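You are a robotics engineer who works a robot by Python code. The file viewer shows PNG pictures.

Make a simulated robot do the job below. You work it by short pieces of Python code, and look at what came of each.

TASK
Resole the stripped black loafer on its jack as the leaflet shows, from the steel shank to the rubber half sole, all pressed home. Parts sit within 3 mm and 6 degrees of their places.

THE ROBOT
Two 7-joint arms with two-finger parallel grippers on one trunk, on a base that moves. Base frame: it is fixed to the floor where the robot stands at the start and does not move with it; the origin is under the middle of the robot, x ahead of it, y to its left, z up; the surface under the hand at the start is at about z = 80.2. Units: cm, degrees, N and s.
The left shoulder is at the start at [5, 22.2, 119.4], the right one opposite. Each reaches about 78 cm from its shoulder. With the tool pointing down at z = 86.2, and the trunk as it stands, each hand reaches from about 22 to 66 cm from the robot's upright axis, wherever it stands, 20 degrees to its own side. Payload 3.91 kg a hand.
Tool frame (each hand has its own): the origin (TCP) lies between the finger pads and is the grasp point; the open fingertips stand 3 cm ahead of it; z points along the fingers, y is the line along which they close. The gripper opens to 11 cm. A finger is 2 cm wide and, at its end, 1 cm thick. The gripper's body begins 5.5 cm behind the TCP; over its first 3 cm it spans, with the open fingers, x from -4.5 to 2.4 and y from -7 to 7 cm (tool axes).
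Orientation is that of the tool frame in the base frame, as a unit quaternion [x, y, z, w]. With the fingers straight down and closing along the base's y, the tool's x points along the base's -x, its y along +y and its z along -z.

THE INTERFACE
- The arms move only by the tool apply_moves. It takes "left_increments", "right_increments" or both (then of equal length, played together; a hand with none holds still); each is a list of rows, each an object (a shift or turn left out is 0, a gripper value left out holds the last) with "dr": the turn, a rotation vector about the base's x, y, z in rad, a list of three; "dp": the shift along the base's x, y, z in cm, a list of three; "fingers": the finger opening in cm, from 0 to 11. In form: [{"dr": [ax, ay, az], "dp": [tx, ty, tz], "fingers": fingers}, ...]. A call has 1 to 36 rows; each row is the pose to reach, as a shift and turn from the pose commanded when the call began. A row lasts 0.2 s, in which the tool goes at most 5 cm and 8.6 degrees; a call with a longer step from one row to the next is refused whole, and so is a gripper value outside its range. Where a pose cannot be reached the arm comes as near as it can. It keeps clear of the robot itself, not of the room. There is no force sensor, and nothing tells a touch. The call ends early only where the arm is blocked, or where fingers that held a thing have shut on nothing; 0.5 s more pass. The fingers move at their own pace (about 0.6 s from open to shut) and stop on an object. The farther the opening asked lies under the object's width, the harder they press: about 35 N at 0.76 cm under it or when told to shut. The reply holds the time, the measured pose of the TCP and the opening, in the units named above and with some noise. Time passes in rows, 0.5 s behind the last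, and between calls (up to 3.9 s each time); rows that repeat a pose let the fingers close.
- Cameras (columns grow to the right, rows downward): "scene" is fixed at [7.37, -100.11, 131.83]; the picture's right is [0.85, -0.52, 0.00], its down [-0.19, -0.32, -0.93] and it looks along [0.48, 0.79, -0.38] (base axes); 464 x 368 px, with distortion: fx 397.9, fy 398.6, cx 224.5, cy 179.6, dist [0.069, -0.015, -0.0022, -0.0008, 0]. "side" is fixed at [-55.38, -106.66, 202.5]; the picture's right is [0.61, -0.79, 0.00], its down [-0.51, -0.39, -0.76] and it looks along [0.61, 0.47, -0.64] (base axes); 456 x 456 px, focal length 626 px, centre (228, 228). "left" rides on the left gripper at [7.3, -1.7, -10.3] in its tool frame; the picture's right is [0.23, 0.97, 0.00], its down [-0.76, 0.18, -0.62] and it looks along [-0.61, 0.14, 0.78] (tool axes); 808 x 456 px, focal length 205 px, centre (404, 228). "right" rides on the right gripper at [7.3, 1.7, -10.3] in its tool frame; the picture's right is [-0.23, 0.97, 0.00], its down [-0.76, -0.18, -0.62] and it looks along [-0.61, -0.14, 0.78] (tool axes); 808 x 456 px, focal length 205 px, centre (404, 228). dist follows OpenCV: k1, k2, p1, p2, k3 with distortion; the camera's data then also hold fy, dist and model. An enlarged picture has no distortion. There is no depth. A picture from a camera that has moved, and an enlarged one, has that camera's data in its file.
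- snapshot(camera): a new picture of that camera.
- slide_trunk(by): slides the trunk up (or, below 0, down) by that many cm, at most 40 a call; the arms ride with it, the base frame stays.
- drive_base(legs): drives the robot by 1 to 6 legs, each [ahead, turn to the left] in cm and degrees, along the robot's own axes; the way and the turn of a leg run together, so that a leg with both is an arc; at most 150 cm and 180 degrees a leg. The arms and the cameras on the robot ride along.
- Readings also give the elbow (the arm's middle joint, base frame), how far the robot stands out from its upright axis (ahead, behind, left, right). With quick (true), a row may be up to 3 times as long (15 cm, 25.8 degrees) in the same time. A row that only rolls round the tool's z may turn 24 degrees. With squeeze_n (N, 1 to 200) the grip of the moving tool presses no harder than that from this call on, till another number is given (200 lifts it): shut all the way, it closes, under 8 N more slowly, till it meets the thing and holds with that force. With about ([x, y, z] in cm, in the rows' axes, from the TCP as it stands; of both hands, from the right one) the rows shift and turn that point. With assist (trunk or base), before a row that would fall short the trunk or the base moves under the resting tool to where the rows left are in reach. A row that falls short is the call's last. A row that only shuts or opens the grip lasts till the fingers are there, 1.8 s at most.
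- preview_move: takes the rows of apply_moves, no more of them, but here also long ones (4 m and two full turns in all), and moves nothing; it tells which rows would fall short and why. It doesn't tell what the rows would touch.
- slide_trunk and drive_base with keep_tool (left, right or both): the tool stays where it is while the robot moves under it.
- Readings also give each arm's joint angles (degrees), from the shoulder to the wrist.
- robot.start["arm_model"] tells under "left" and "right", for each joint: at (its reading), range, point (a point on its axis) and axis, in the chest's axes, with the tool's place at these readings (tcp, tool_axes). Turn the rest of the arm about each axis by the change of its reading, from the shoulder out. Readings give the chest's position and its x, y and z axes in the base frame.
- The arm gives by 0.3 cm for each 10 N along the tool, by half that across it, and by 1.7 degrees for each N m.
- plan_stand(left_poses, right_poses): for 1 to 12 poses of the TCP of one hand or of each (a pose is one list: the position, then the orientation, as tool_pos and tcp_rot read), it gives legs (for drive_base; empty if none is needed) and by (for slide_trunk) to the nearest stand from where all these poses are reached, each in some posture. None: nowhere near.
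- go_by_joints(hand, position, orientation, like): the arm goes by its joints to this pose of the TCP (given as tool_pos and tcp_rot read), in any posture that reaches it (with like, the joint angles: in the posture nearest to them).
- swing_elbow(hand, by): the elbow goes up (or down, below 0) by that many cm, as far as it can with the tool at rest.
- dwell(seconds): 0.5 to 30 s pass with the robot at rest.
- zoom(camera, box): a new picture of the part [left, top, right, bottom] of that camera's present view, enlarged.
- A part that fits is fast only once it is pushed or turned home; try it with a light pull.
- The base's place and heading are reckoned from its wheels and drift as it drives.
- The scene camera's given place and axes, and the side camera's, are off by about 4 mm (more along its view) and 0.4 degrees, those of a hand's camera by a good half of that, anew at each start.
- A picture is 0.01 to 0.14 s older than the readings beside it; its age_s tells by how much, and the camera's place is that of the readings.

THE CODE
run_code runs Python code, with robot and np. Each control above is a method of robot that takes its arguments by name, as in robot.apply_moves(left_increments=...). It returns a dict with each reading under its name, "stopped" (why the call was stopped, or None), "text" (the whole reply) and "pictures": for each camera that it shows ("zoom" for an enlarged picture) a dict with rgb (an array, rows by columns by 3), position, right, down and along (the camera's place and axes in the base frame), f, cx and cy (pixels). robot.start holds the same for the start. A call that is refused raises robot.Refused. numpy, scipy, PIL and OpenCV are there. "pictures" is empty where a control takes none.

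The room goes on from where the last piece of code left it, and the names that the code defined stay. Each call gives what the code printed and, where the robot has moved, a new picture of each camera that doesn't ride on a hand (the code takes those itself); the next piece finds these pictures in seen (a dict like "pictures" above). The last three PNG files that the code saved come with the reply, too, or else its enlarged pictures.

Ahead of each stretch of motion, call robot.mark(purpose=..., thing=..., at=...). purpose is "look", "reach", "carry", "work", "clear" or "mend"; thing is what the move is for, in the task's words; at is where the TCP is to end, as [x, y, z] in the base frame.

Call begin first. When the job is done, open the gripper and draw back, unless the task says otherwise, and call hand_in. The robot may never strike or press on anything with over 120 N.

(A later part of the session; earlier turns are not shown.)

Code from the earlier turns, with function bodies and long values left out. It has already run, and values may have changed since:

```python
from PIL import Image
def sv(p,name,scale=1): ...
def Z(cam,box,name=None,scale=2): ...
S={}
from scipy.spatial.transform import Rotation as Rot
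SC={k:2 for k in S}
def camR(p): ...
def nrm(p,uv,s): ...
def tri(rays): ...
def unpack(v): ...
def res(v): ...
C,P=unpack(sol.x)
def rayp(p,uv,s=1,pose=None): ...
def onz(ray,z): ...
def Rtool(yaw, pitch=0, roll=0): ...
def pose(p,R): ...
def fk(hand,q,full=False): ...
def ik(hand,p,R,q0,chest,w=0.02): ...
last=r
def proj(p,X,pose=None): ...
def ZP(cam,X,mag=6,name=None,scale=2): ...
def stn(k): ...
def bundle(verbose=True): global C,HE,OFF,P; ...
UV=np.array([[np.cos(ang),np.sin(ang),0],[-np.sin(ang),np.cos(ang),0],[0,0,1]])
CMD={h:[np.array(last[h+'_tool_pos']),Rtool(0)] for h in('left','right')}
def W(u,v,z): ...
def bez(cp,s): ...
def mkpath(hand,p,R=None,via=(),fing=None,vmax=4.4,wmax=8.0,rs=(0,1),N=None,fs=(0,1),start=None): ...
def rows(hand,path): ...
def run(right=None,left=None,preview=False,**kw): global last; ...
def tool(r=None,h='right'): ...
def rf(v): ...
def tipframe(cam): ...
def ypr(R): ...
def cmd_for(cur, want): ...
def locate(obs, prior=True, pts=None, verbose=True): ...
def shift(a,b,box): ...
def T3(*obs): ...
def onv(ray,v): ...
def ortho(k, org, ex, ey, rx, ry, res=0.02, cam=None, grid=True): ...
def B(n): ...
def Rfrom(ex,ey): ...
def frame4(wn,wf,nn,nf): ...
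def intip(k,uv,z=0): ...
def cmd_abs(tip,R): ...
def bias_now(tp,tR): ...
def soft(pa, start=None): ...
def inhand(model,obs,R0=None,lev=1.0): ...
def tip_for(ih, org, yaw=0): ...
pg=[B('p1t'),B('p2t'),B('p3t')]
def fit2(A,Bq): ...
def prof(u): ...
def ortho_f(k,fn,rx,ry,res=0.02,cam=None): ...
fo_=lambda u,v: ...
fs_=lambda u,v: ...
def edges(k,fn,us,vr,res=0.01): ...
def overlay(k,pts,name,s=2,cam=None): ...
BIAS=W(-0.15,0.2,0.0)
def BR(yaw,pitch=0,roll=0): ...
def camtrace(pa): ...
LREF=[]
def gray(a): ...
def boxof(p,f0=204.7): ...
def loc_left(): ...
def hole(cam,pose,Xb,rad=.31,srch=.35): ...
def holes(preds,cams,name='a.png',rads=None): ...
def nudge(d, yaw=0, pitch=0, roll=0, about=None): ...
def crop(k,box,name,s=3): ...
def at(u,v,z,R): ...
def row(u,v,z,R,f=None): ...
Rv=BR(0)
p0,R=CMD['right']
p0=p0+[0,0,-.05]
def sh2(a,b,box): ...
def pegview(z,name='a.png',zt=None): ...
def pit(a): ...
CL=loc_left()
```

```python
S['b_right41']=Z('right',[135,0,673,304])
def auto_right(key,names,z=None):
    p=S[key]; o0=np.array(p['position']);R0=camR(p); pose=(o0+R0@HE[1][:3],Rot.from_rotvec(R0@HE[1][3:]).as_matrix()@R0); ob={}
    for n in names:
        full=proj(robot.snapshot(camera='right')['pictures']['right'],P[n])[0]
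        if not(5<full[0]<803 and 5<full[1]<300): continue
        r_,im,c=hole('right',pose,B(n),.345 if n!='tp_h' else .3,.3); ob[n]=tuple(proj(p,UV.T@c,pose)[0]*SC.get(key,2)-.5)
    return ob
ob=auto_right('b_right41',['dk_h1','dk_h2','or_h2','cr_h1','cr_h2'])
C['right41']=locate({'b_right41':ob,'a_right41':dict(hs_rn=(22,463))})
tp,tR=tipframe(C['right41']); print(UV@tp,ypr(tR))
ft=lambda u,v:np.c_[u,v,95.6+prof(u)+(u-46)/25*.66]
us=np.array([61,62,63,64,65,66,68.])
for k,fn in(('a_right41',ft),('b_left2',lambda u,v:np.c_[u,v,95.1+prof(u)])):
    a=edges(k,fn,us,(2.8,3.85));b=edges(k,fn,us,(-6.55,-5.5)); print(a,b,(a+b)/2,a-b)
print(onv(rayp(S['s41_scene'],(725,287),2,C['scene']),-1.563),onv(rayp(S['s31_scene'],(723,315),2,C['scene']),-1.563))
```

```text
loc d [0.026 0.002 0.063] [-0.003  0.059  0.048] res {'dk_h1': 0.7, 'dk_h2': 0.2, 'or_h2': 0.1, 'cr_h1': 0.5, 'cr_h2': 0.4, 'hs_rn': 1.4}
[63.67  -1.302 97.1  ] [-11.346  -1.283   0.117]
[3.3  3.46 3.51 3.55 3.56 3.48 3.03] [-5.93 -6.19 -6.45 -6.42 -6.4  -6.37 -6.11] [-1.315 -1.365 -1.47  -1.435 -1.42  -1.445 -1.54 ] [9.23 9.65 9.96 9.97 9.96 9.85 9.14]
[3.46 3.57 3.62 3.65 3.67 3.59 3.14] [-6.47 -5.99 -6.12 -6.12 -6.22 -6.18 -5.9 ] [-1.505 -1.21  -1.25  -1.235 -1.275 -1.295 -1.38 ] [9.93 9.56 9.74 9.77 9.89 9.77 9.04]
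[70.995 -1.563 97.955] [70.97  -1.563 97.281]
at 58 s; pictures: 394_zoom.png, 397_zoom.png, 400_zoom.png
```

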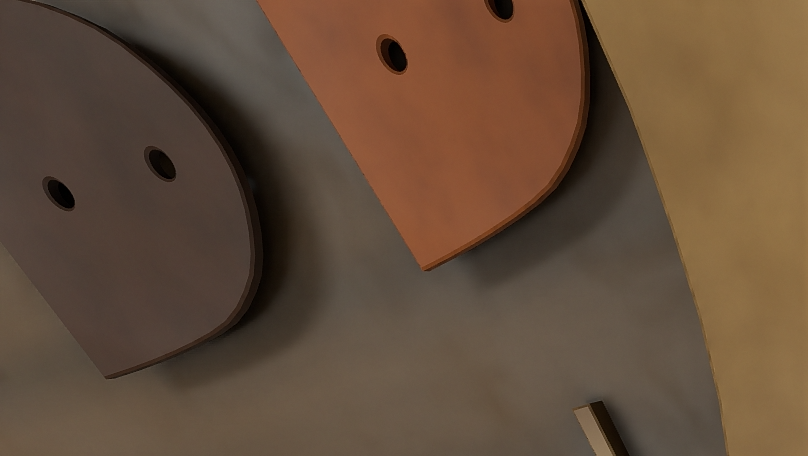

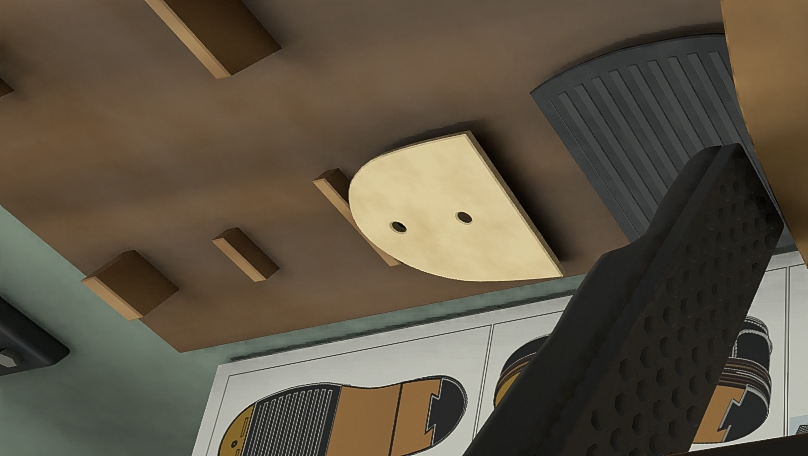

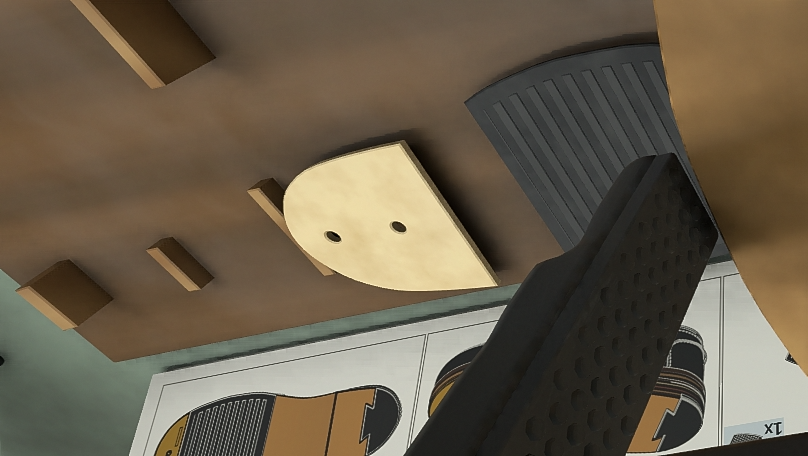

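```python
p1_,R1=CMD['right']; p1_=p1_+W(.15,.09,0)
r=run([(p1_,R,None),(p1_,R,9.95),(p1_+W(0,.02,0),R,9.95)],squeeze_n=10)
S['s42_scene']=ZP('scene',W(59,-1,98),4.2);S['s42b_scene']=ZP('scene',W(65,-1,97),6)
crop('s42_scene',(20,140,450,290),'c.png',2.5)
print('end',sh2('s30_scene','s42_scene',(30,212,56,236)),'toe',sh2('s32_scene','s42b_scene',(330,130,410,175)))
```

```text
right n 3 t 59.0 pos [62.58, -13.98, 99.83] err [0.053 0.015 0.03 ] rot [-0.125 -0.103 -0.15 ] w 10.16 q [80.3, 30.2, -76.5, 84.9, 80.7, -97.6, 64.2] el [43.82, -35.67, 115.59] chest 119.36
end [0.26  0.252] toe [ 0.047 -0.295]
at 59 s; pictures: scene, side, c.png
```

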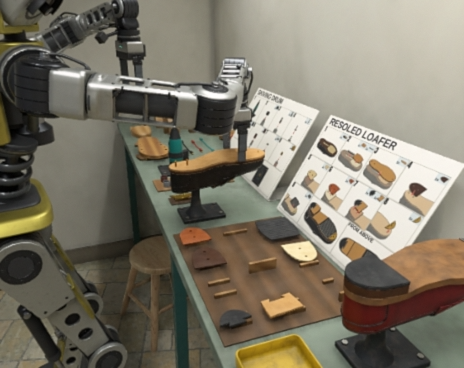

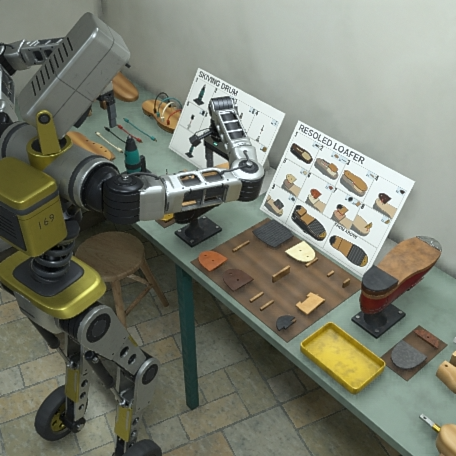

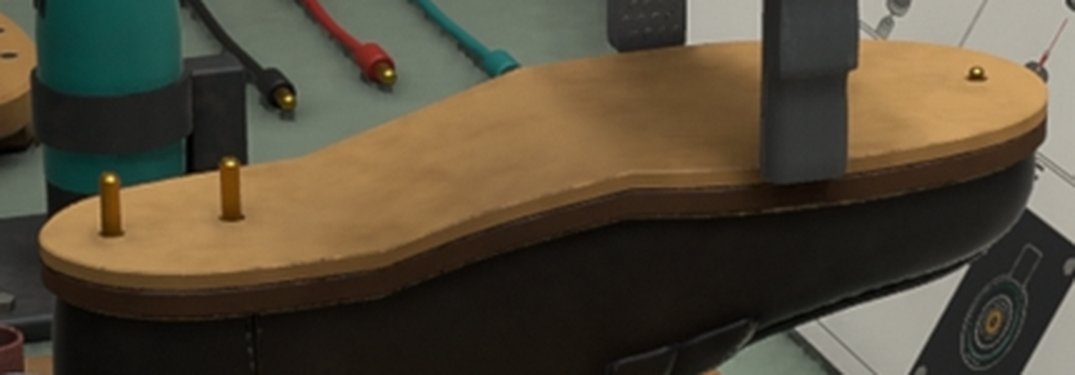

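```python
robot.mark(purpose='work',thing='outsole',at=[float(x) for x in at(49.3,-1.1,95.64,Rv)[0]])
pa=[row(63.9,-1.2,97.8,Rv,10.2),row(64.3,-1.2,98.1,Rv,3),row(64.8,-1.2,97.9,Rv,3),row(65,-1.2,97.4,Rv,3),row(65,-1.2,96.7,Rv,3),row(65,-1.2,96.0,Rv,3),row(65,-1.2,95.6,Rv,3),row(65,-1.2,95.5,Rv,3)]
r=run(pa,squeeze_n=35)
S['s43_scene']=ZP('scene',W(59,-1,98),4.2)
print('end',sh2('s30_scene','s43_scene',(30,212,56,236)))
pa=[row(65,-1.2,97.6,Rv),row(63,-1.2,98.8,Rv),row(59,-1.15,99.2,Rv),row(54.8,-1.1,99.0,Rv),row(51,-1.1,98.4,Rv),row(49.5,-1.1,97.2,Rv),row(49.3,-1.1,96.1,Rv),row(49.3,-1.1,95.4,Rv),row(49.3,-1.1,94.6,Rv),row(49.3,-1.1,94.0,Rv),row(49.3,-1.1,93.85,Rv)]
r=run(pa)
S['s44_scene']=ZP('scene',W(59,-1,98),4.2);S['s44b_scene']=ZP('scene',W(65,-1,97),6)
crop('s44_scene',(20,140,450,290),'c.png',2.5)
print('toe',sh2('s32_scene','s44b_scene',(330,130,410,175)))
S['a_right44']=ZP('right',W(49.3,-1.1,96),5,'a.png',1.5)
```

```text
right n 8 t 60.7 pos [63.58, -14.26, 99.87] err [-0.008 -0.01   1.67 ] rot [-0.169 -0.559 -0.15 ] w 3.04 q [81.1, 29.3, -77.6, 81.5, 80.7, -96.5, 61.9] el [44.3, -34.94, 115.85] chest 119.66
end [0.256 0.278]
right n 11 t 63.1 pos [48.34, -10.95, 98.32] err [0.123 0.099 1.77 ] rot [-0.055 -0.57  -0.15 ] w 3.04 q [75.3, 37.2, -78.3, 119.3, 80.6, -97.9, 91.3] el [41.54, -38.73, 113.68] chest 119.48
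toe [-0.069 -0.271]
at 63 s; pictures: scene, side, c.png, a.png
```

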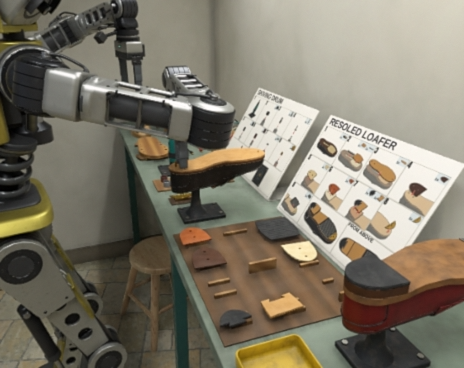

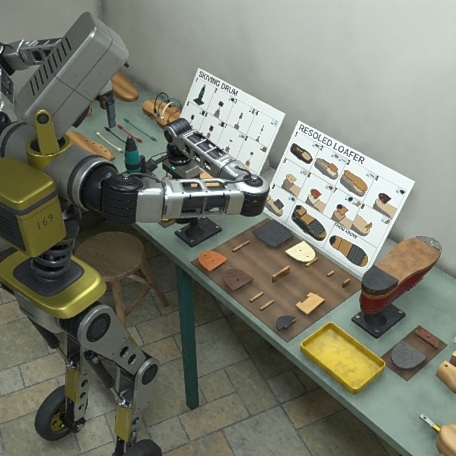

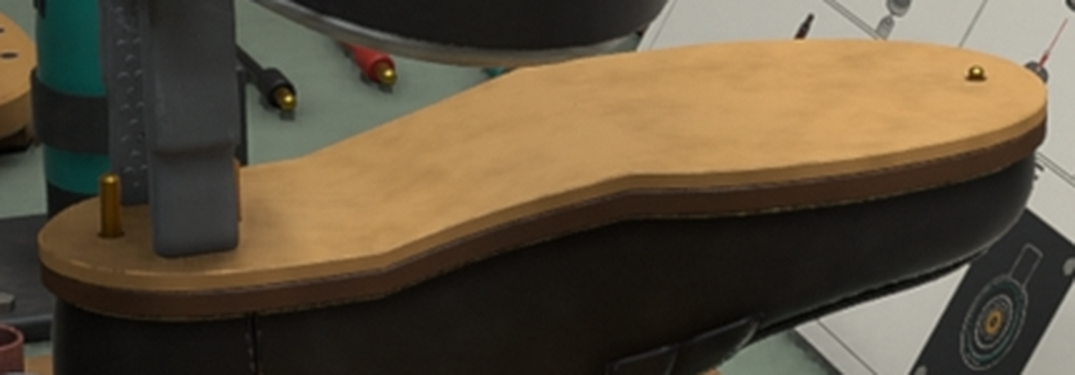

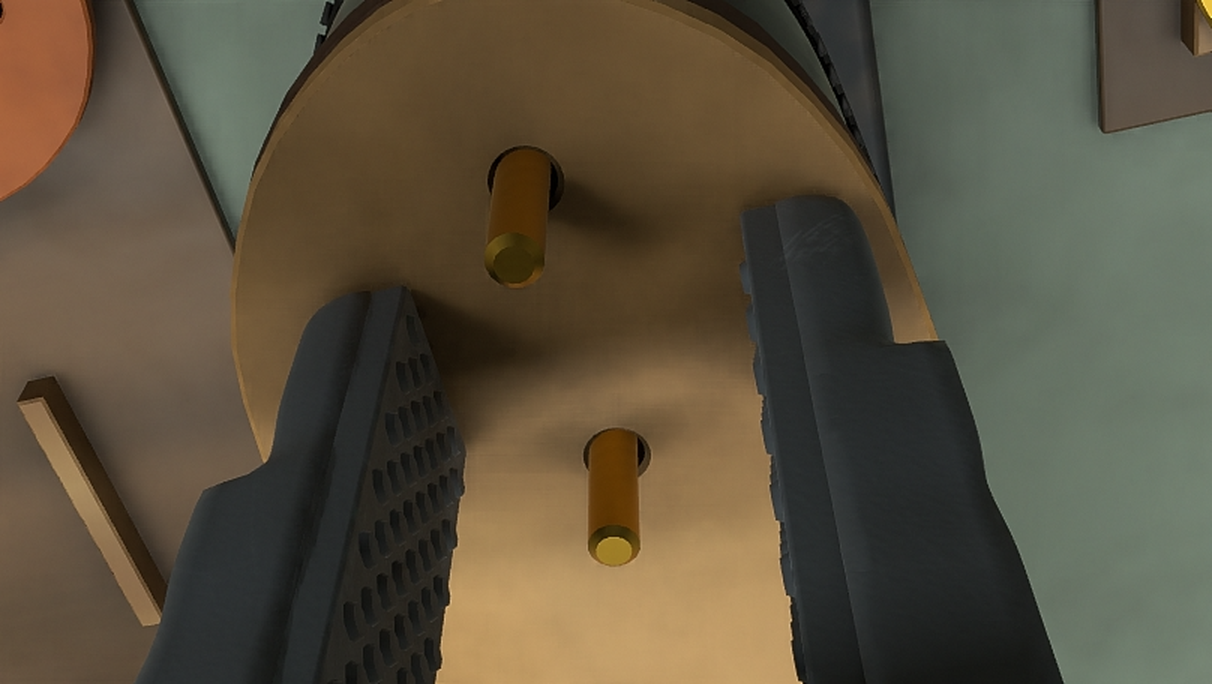

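```python
LF={}
for n in('dk','cr','or'):
    th_,R2,t2,e=fit2(pg[:2],[B(n+'_h1'),B(n+'_h2')]); z=(B(n+'_h1')[2]+B(n+'_h2')[2])/2
    cs=[R2.T@(B(n+c)[:2]-t2) for c in('_cn','_cf')]
    LF[n]=dict(th=th_,R=R2,t=t2,z=z); print(n,th_,z,e[0],cs,np.degrees(np.arctan((cs[0][0]-cs[1][0])/(cs[0][1]-cs[1][1]))))
def fl(n): return lambda u,v:np.c_[np.c_[u,v]@LF[n]['R'].T+LF[n]['t'],LF[n]['z']-.05+0*u]
ims=[ortho_f(k,fl(n),(44.5,54.5),(-6,4)) for k,n in(('b_right2','dk'),('c_right2','cr'),('b_right2','or'))]
# top pieces
for n,a,b,o in(('lt','lt_bn','lt_bf',(53.2,-.93)),('rt','rt_n','rt_f',(48.4,-1.12))):
    d=B(b)-B(a); t_=np.arctan2(d[1],d[0])-np.pi/2; R2=np.array([[np.cos(t_),-np.sin(t_)],[np.sin(t_),np.cos(t_)]])
    LF[n]=dict(th=np.degrees(t_),R=R2,t=(B(a)+B(b))[:2]/2-R2@np.array(o),z=B(n+'_ni')[2])
    print(n,np.degrees(t_),{m:np.r_[R2.T@(B(m)[:2]-LF[n]['t']),B(m)[2]] for m in P if m.startswith(n+'_')})
ims+=[ortho_f('a_right2',fl('lt'),(44.5,54.5),(-6,4)),ortho_f('sh_right',fl('rt'),(44.5,54.5),(-6,4)),ortho_f('a_left2',fs_,(44.5,54.5),(-6,4))]
Image.fromarray(np.vstack([np.hstack(ims[:3]),np.hstack(ims[3:])])).save('a.png')
```

```text
dk -94.01513794890843 81.93475460379929 [-0. -0.] [array([53.363, -4.624]), array([53.181,  2.672])] -1.4272369081047962
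cr 84.9772876449955 81.92404009151008 [-0.    -0.001] [array([53.167,  2.599]), array([53.386, -4.605])] -1.7358589664431163
or -88.31933070299935 81.9347330653252 [ 0.    -0.001] [array([53.291, -4.536]), array([53.085,  2.6  ])] -1.6595093689327334
lt -85.12639375785679 {'lt_bf': array([53.2  ,  2.601, 82.077]), 'lt_bn': array([53.2  , -4.461, 82.041]), 'lt_fi': array([49.79 ,  0.858, 82.111]), 'lt_fo': array([48.992,  0.396, 82.048]), 'lt_kf': array([49.013,  2.222, 82.09 ]), 'lt_kn': array([49.008, -4.044, 82.044]), 'lt_ni': array([49.806, -2.715, 82.087]), 'lt_no': array([49.001, -2.241, 82.06 ])}
rt -85.70439934185895 {'rt_f': array([48.4  ,  1.976, 82.069]), 'rt_fi': array([48.404,  0.11 , 82.065]), 'rt_fo': array([49.207,  0.55 , 82.072]), 'rt_n': array([48.4  , -4.216, 82.04 ]), 'rt_ni': array([48.418, -2.335, 82.097]), 'rt_no': array([49.199, -2.789, 82.046])}
at 63 s; pictures: a.png
```

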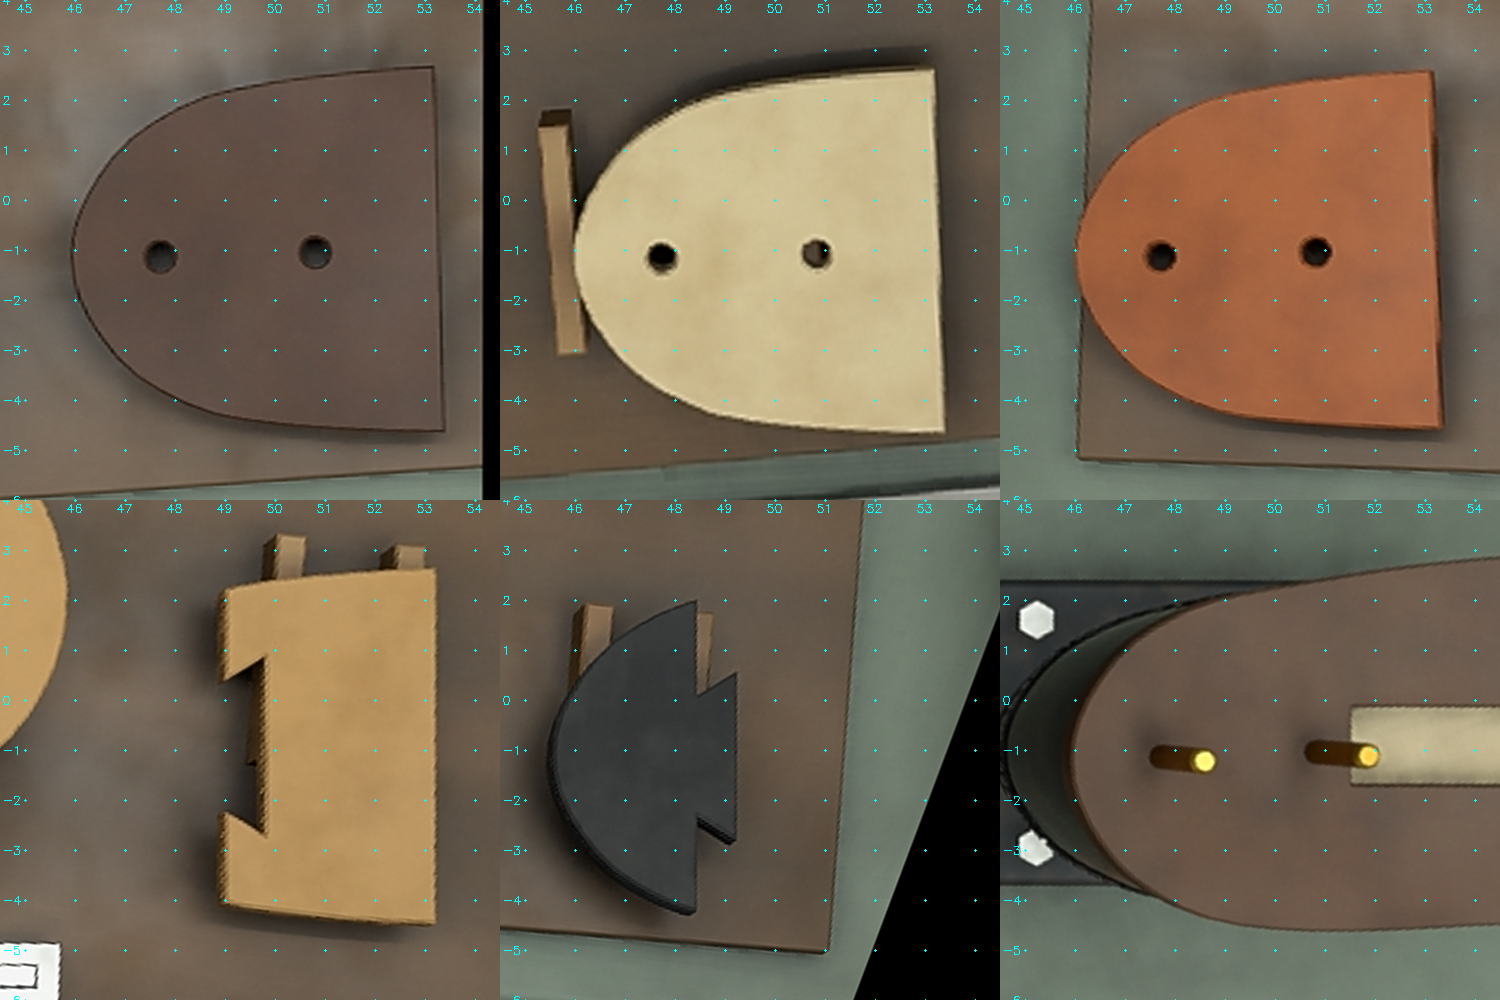

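```python
HY=np.degrees(np.arctan2(pg[1][1]-pg[0][1],pg[1][0]-pg[0][0])); print(HY)
def hv(u): return pg[0][1]+(u-pg[0][0])*np.tan(np.radians(HY))
BM=W(-0.2,0.15,0.0)   # bias over the mat
def tail(g,R,zs,f=None): return [(g+[0,0,z],R,f) for z in zs]
def reach(gt,Rg,fing,thing,rise=3.5,via=None,rs=(.05,.9),h=2.4,show=False):
    global BIAS
    b=BIAS;BIAS=BM;g,R=cmd_abs(gt,Rg);BIAS=b
    p0,R0_=CMD['right']; up=(p0+[0,0,rise],R0_); hov=g+[0,0,h]
    via=via(up[0],hov) if via else [up[0]+W(0,-2,4),hov+W(0,2,16),hov+W(0,0,6)]
    pa=mkpath('right',hov,R,via=via,fing=fing,rs=rs,fs=(.15,.7),start=up)
    pa=[(up[0],R0_,None)]+pa+tail(g,R,(1.2,.35,0.0))
    if show: camtrace(pa); return
    robot.mark(purpose='reach',thing=thing,at=[float(x) for x in g])
    return run(pa)
gb=fl('dk')(np.array([51.5]),np.array([hv(51.5)]))[0]; gb[2]=LF['dk']['z']-0.28; gt=UV.T@gb; Rg=BR(LF['dk']['th']+HY)
r=reach(gt,Rg,8.4,'dark heel lift',rise=4.2)
S['a_right45']=Z('right',[135,0,673,304],'a.png')
```

```text
1.6437955705608709
right n 19 t 67.2 pos [42.82, -35.07, 84.36] err [-0.064  0.001  0.005] rot [-0.322  0.038 -0.336] w 8.42 q [51.9, 81.5, -83.3, 120.5, 68.1, -66.8, 146.8] el [22.38, -51.5, 115.58] chest 119.2
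at 67 s; pictures: scene, side, a.png
```

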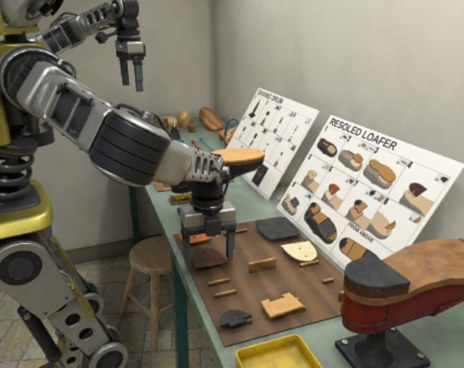

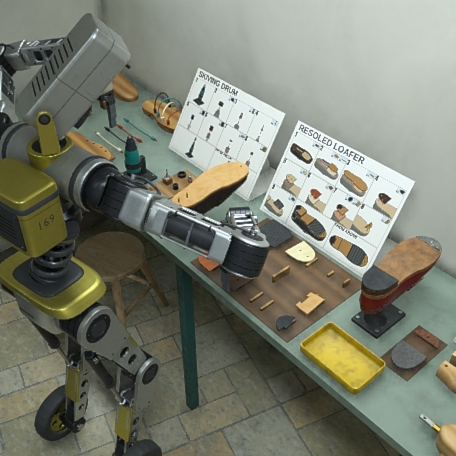

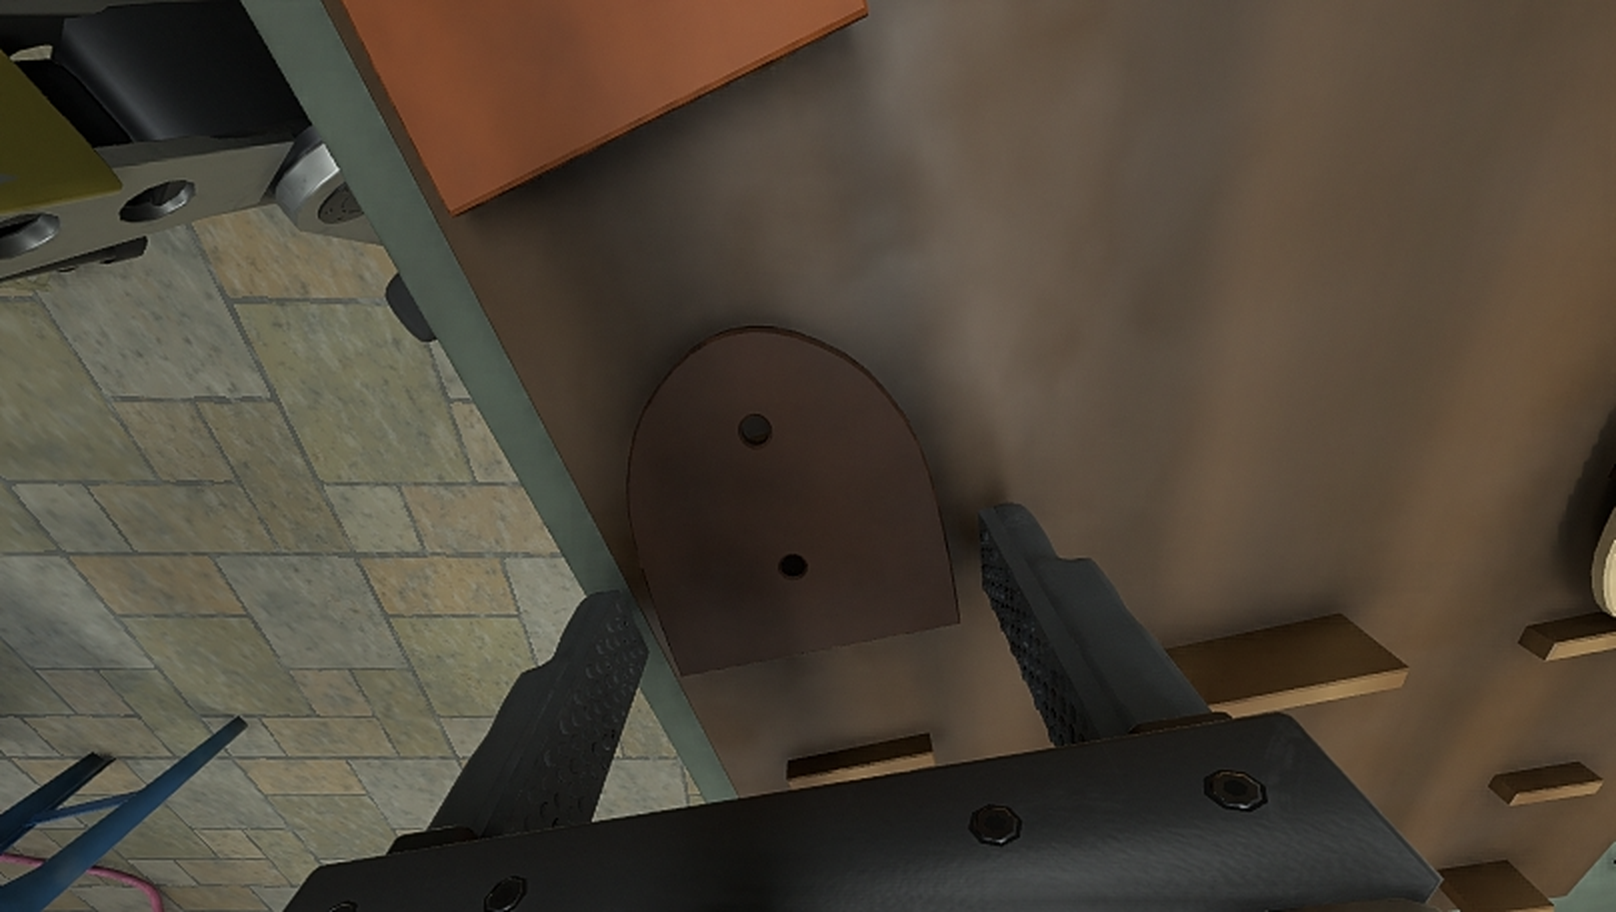

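```python
C['right45']=locate({'a_right45':dict(dk_h1=(755,430),dk_h2=(792.5,566),dk_cn=(682,676),dk_cf=(959,622),or_cn=(453,215),or_cf=(867,13))})
tp,tR=tipframe(C['right45']); print(UV@(tp-gt),ypr(tR),ypr(Rg)); bias_now(tp,tR)
def grasp(d,sq=35,lim=.35):
    assert np.linalg.norm(d)<lim
    p=CMD['right'][0]+d;R=CMD['right'][1]
    return run([(p,R,None),(p,R,0.0)],squeeze_n=sq)
r=grasp(gt-tp,25)
HB=[290,80,500,240]
S['a_right46']=Z('right',HB,'a.png',1.5);SC['a_right46']=1.5
```

```text
loc d [0.074 0.084 0.059] [ 0.014 -0.046 -0.06 ] res {'dk_h1': 2.7, 'dk_h2': 1.0, 'dk_cn': 1.3, 'dk_cf': 0.3, 'or_cn': 0.6, 'or_cf': 0.6}
[0.028 0.02  0.079] [-103.694    0.127    0.082] [-103.771   -0.       0.   ]
bias [-0.172  0.17   0.079] [-0.13  -0.077 -0.222]
right n 2 t 68.1 pos [42.78, -35.03, 84.39] err [-0.073  0.056  0.114] rot [-0.161  0.019 -0.336] w 7.14 q [51.9, 81.5, -83.3, 120.4, 68.0, -66.7, 146.8] el [22.45, -51.46, 115.16] chest 119.2
at 68 s; pictures: scene, side, a.png
```

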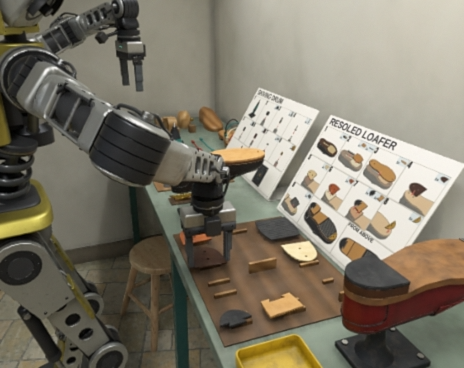

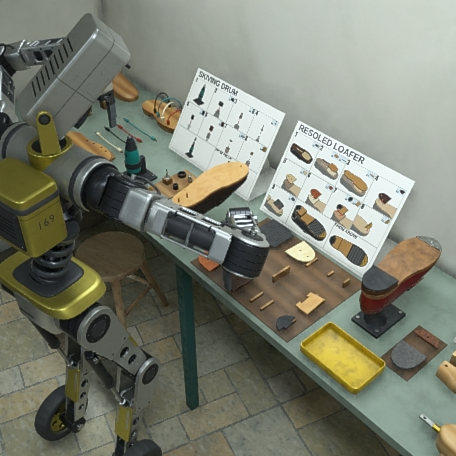

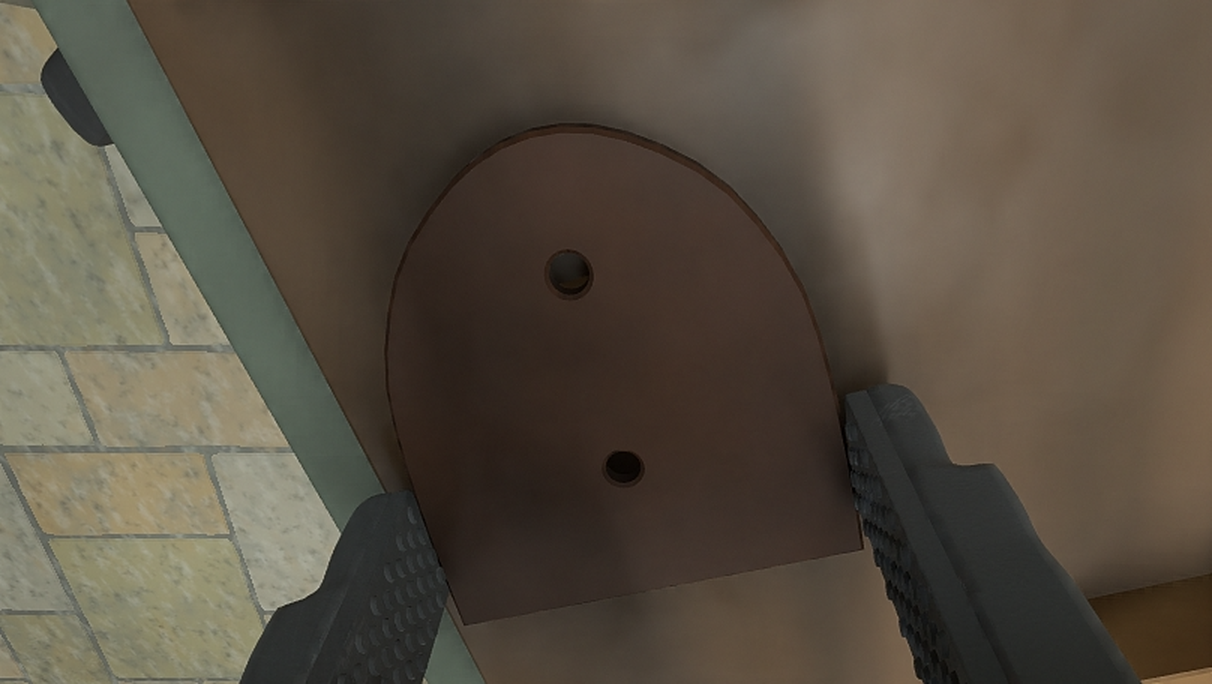

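```python
def liftmodel(n):
    a,b=B(n+'_h1'),B(n+'_h2'); e=(b-a)[:2]; L=np.linalg.norm(e); e/=L; c=[B(n+s)[:2]-a[:2] for s in('_cn','_cf')]
    x=np.mean([q@e for q in c]); w=np.linalg.norm(c[0]-c[1])/2
    return dict(h1=np.zeros(3),h2=np.array([L,0,0]),r=np.array([x,-w,-.06]),l=np.array([x,w,-.06]))
ih=inhand(liftmodel('dk'),{'a_right46':dict(h1=(569,274.5),h2=(623,468),r=(464,625),l=(863,549))})
BIAS=W(-0.12,0.15,-0.03)
def carry(tt,tR,thing,hz,via=None,rs=(.05,.9),show=False,zs=(.9,.25,0.)):
    g,R=cmd_abs(tt,tR); hov=g+[0,0,hz+1.8]
    p0,R0_=CMD['right']; up=(p0+[0,0,1.2],R0_)
    via=via(up[0],hov) if via else [up[0]+W(0,0,12),up[0]+W(0,0,24),hov+W(0,-4,5)]
    pa=[(up[0],R0_,None)]+mkpath('right',hov,R,via=via,rs=rs,start=up)+tail(g+[0,0,hz],R,zs)
    if show: camtrace(pa); return
    robot.mark(purpose='carry',thing=thing,at=[float(x) for x in g])
    return run(pa)
tt,tRr=tip_for(ih,[pg[0][0],pg[0][1],96.04],HY); print(UV@tt,ypr(tRr))
r=carry(tt,tRr,'dark heel lift',1.9)
LREF=[l for l in LREF if l[1]!=(1222,235)]
CL=loc_left()
H=holes([pg[0]+[0,0,.8],pg[1]+[0,0,.8]],{'left':CL,'scene':C['scene']},rads=[.345,.345]); print(H-np.array(pg[:2]))
S['a_right47']=Z('right',[135,0,673,304],'b.png'); S['s47_scene']=ZP('scene',W(50,-1,97),6,'c.png',1.5)
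```

```text
tip in part [ 3.801 -0.002 -0.376] rot [ 0.154 -0.532  0.041] res {'h1': 0.1, 'h2': 0.6, 'r': 0.2, 'l': 0.3}
[51.518 -1.039 95.664] [-9.798 -0.532 -0.155]
right n 19 t 72.3 pos [50.45, -11.28, 100.2] err [ 0.04   0.089 -0.094] rot [-0.136 -0.188 -0.258] w 7.14 q [80.4, 37.0, -78.7, 114.7, 85.7, -98.3, 86.3] el [42.17, -38.44, 115.39] chest 119.16
left cam 6 [ 0.08   0.499 -0.422] [-0.755  0.072  0.041] max res 3.4
hole [47.779 -1.003 97.966] miss [0.008 0.008]
hole [50.866 -0.917 97.94 ] miss [0.005 0.005]
[[0.061 0.143 0.817]
 [0.056 0.14  0.783]]
at 72 s; pictures: scene, side, a.png, b.png, c.png
```

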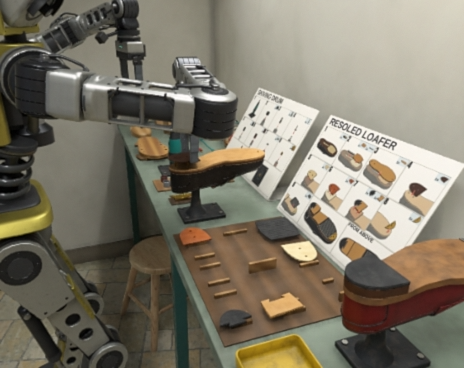

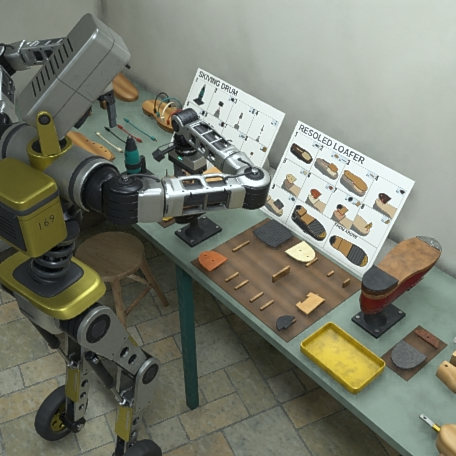

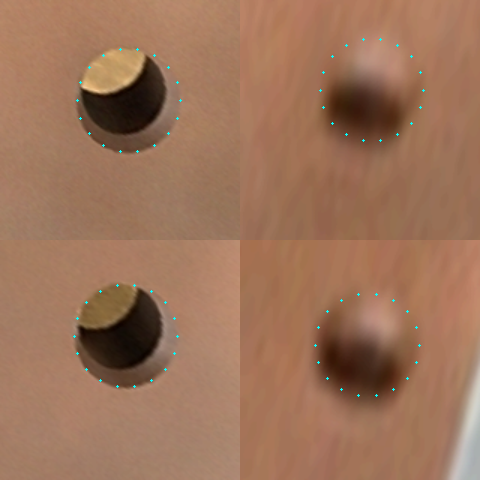

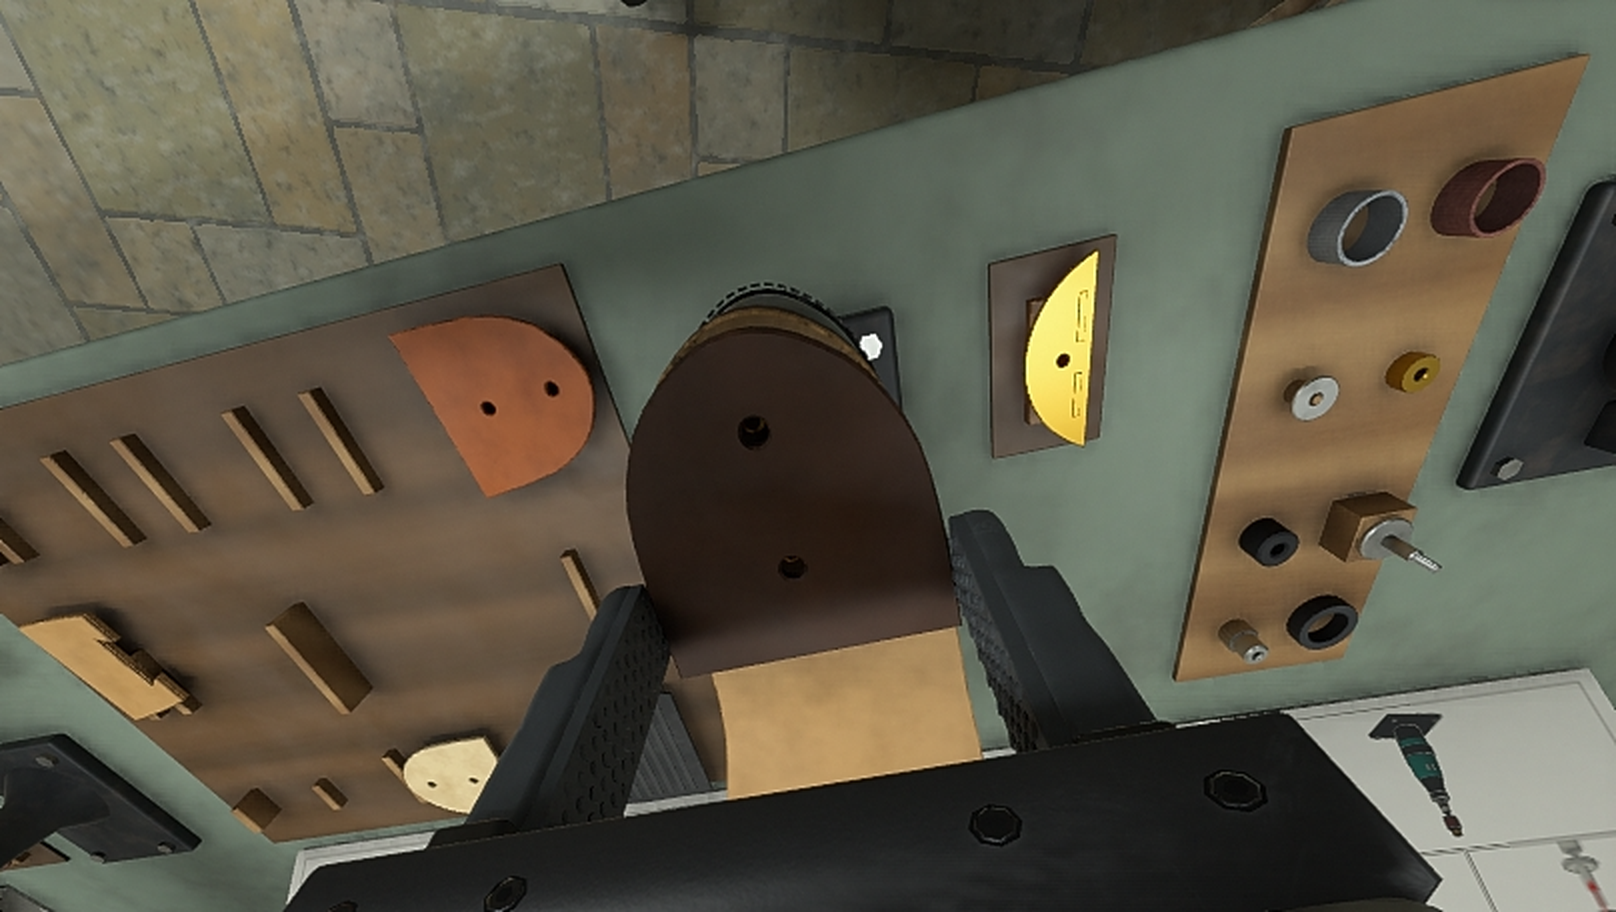

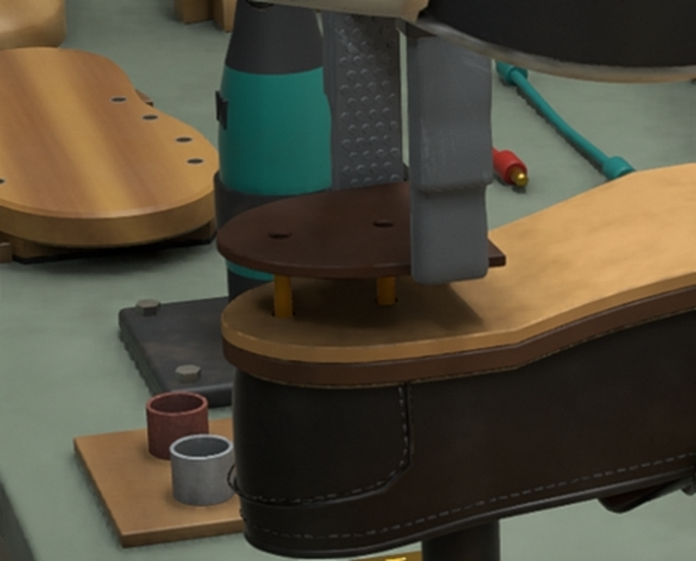

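```python
C['right47']=locate({'a_right47':dict(or_h1=(551,388),or_h2=(488,408),tp_h=(1062.5,360),tp_n=(1099,250),tp_f=(1084,445),cr_h1=(431,784),cr_h2=(473,780.5),mat_nl=(561,263),or_cn=(388,336),b_nl=(870,345.5),mat_fr=(275,842))})
tp,tR=tipframe(C['right47']); print(UV@tp,ypr(tR)); bias_now(tp,tR)
def held(model,tp,tR): return {n:UV@(tp+tR.apply(ih[1].apply(X)+ih[0])) for n,X in model.items()}
hh=held(liftmodel('dk'),tp,tR); print(hh['h1']-pg[0],hh['h2']-pg[1])
print(last['left_tool_pos'],last['left_tcp_rot'],last['robot x, y, heading'],last['chest axes'])
# more fixed landmarks, from two earlier views
P['sm_a']=onz(rayp(S['a_right47'],(988,264),2,C['right47']),80.6)
for n,o in dict(sm_a=[('a_left2',(1008,419)),('a_right23',(980,71)),('b_left7',(1447,493)),('lo_right',(847,93))],sm_b=[('a_left2',(1150,485)),('a_right23',(1130,33)),('lo_right',(1050,86))],sm_c=[('a_left2',(909,638)),('a_right23',(977,322)),('b_left7',(1422,743))]).items():
    X,e=T3(*o); P[n]=UV.T@X; print(n,X,e,proj(S['a_right47'],P[n],C['right47'])*2-.5)
S['b_right47']=ZP('right',W(49.3,-1.1,97.9),6,'a.png',1.5)
overlay('b_right47',[P['p1t'],P['p2t']]+[np.array([P[n]+[.16*np.cos(t),.16*np.sin(t),0] for t in np.linspace(0,6.29,20)]) for n in('p1t','p2t')],'a.png',1.5)
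im=np.array(Image.open('a.png')).astype(float); Image.fromarray(np.clip(im*2.2,0,255).astype(np.uint8)).crop((400,100,850,600)).resize((900,1000),Image.LANCZOS).save('a.png')
```

```text
loc d [-0.059  0.071  0.114] [-0.086 -0.045  0.049] res {'or_h1': 0.3, 'or_h2': 0.3, 'tp_h': 1.3, 'tp_n': 1.7, 'tp_f': 1.0, 'cr_h1': 0.4, 'cr_h2': 0.5, 'mat_nl': 0.5, 'or_cn': 1.6, 'b_nl': 0.9, 'mat_fr': 1.2}
[51.547 -1.074 97.584] [-9.828 -0.451 -0.197]
bias [-0.091  0.115 -0.01 ] [-0.04  -0.082 -0.33 ]
[ 0.028 -0.033  0.805] [ 0.029 -0.034  0.802]
[46.88, 18.73, 114.08] [0.001, 1.0, 0.0, -0.001] [12.44, 0.04, -0.3] [[1.0, -0.003, -0.0001], [0.003, 1.0, 0.0], [0.0001, 0.0, 1.0]]
sm_a [47.91   7.347 80.426] [0.049 0.057 0.013 0.013] [[989.139 264.366]]
sm_b [47.858 12.238 80.695] [0.033 0.021 0.017] [[1117.244  233.028]]
sm_c [55.791  7.323 80.6  ] [0.016 0.007 0.021] [[993.203 457.873]]
at 72 s; pictures: a.png
```

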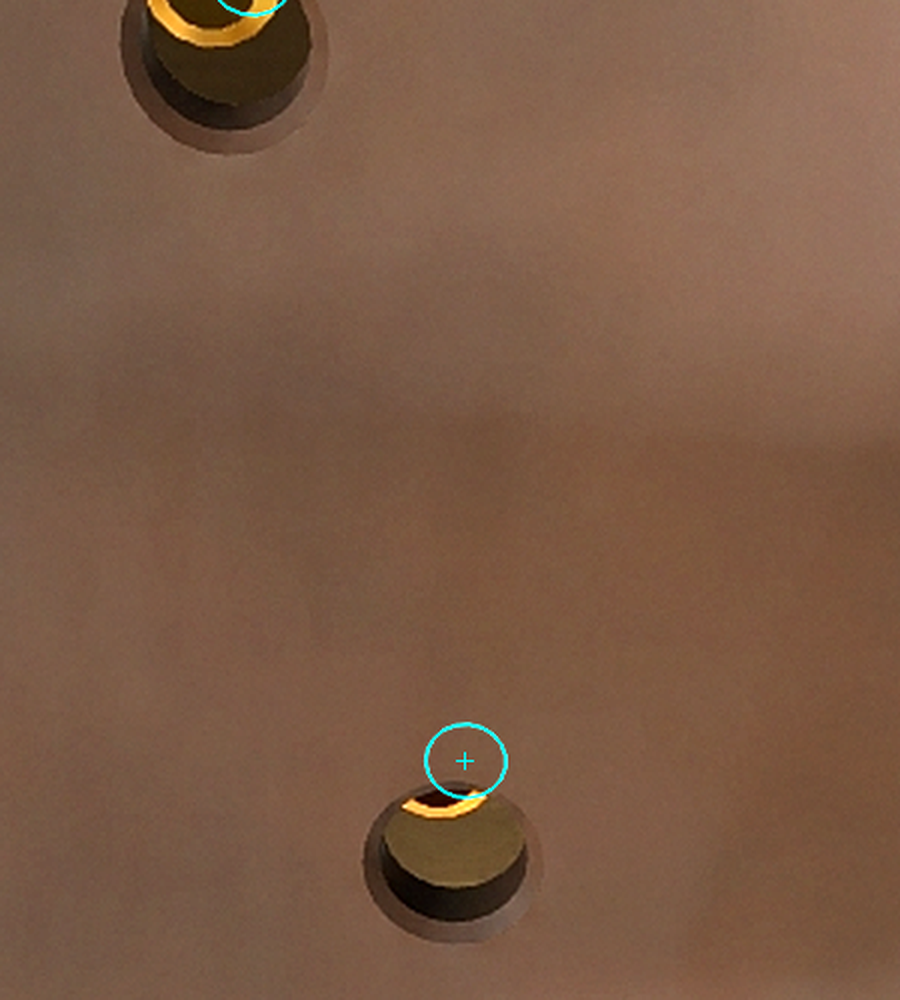

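```python
p1_,R=nudge([-.04,-.115,0])
r=run([(p1_+[0,0,z],R,None) for z in(-.1,-.25,-.5,-.8)])
S['b_right48']=Z('right',[325,120,460,196],'a.png',1)
```

```text
right n 4 t 73.3 pos [50.45, -11.54, 99.57] err [ 0.102 -0.066  0.076] rot [-0.136 -0.188 -0.258] w 7.14 q [79.6, 37.2, -79.2, 114.9, 84.6, -97.6, 86.1] el [42.02, -38.82, 114.77] chest 119.16
at 73 s; pictures: scene, side, a.png
```

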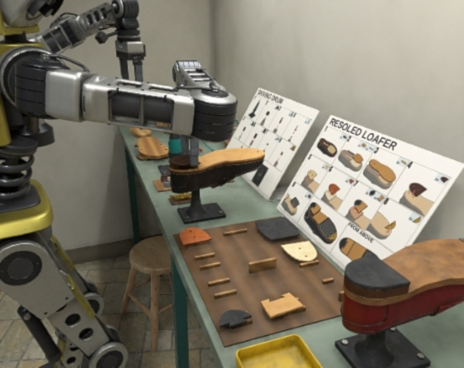

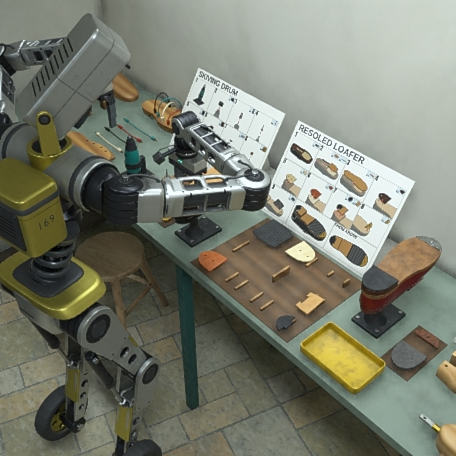

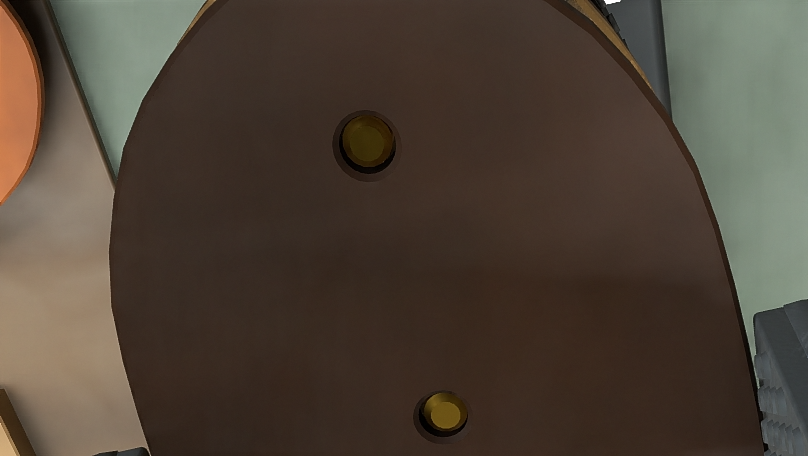

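```python
r=run([(p1_+[0,0,z],R,f) for z,f in((-1.25,None),(-1.65,None),(-1.8,None),(-1.8,8.0))])
S['s49_scene']=ZP('scene',W(50,-1,97),6)
S['b_right49']=Z('right',[325,120,460,196])
def press(pc,R,zt,depth=1.5,fing=3.0,du=-1.6,open_=8.0):
    # pc: command with the tips level with the part's top face
    return [(pc+W(0,0,.45),R,open_),(pc+W(du*.5,du*.015,.75),R,fing),(pc+W(du*.9,du*.03,.6),R,fing)]+[(pc+W(du,du*.03,z),R,fing) for z in(.15,-.45,-1.05,-depth)]
pc=p1_+[0,0,-1.92+.37]
robot.mark(purpose='work',thing='dark heel lift',at=[float(x) for x in pc+W(-1.6,0,0)])
r=run(press(pc,R,96.04),squeeze_n=35)
S['s50_scene']=ZP('scene',W(50,-1,97),6)
S['b_right50']=Z('right',[325,135,460,211])
Image.fromarray(np.hstack([S['b_right49']['rgb'],S['b_right50']['rgb']])).save('a.png')
Image.fromarray(np.hstack([S[k]['rgb'][130:290,130:380] for k in('s49_scene','s50_scene')])).resize((1500,480),Image.LANCZOS).save('b.png')
print(sh2('s49_scene','s50_scene',(140,190,180,225)))
```

```text
right n 4 t 74.4 pos [50.38, -11.41, 98.46] err [ 0.032  0.064 -0.034] rot [-0.013 -0.083 -0.259] w 8.03 q [78.4, 37.2, -80.0, 114.8, 83.2, -96.6, 86.0] el [41.87, -38.49, 114.51] chest 119.16
right n 7 t 76.1 pos [48.66, -11.23, 98.7] err [-0.11  -0.025  1.456] rot [ 0.045 -0.778 -0.258] w 3.01 q [77.9, 37.5, -79.7, 118.3, 82.9, -97.1, 89.0] el [41.51, -38.88, 114.32] chest 119.17
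[ 0.41  -0.236]
at 76 s; pictures: scene, side, a.png, b.png
```

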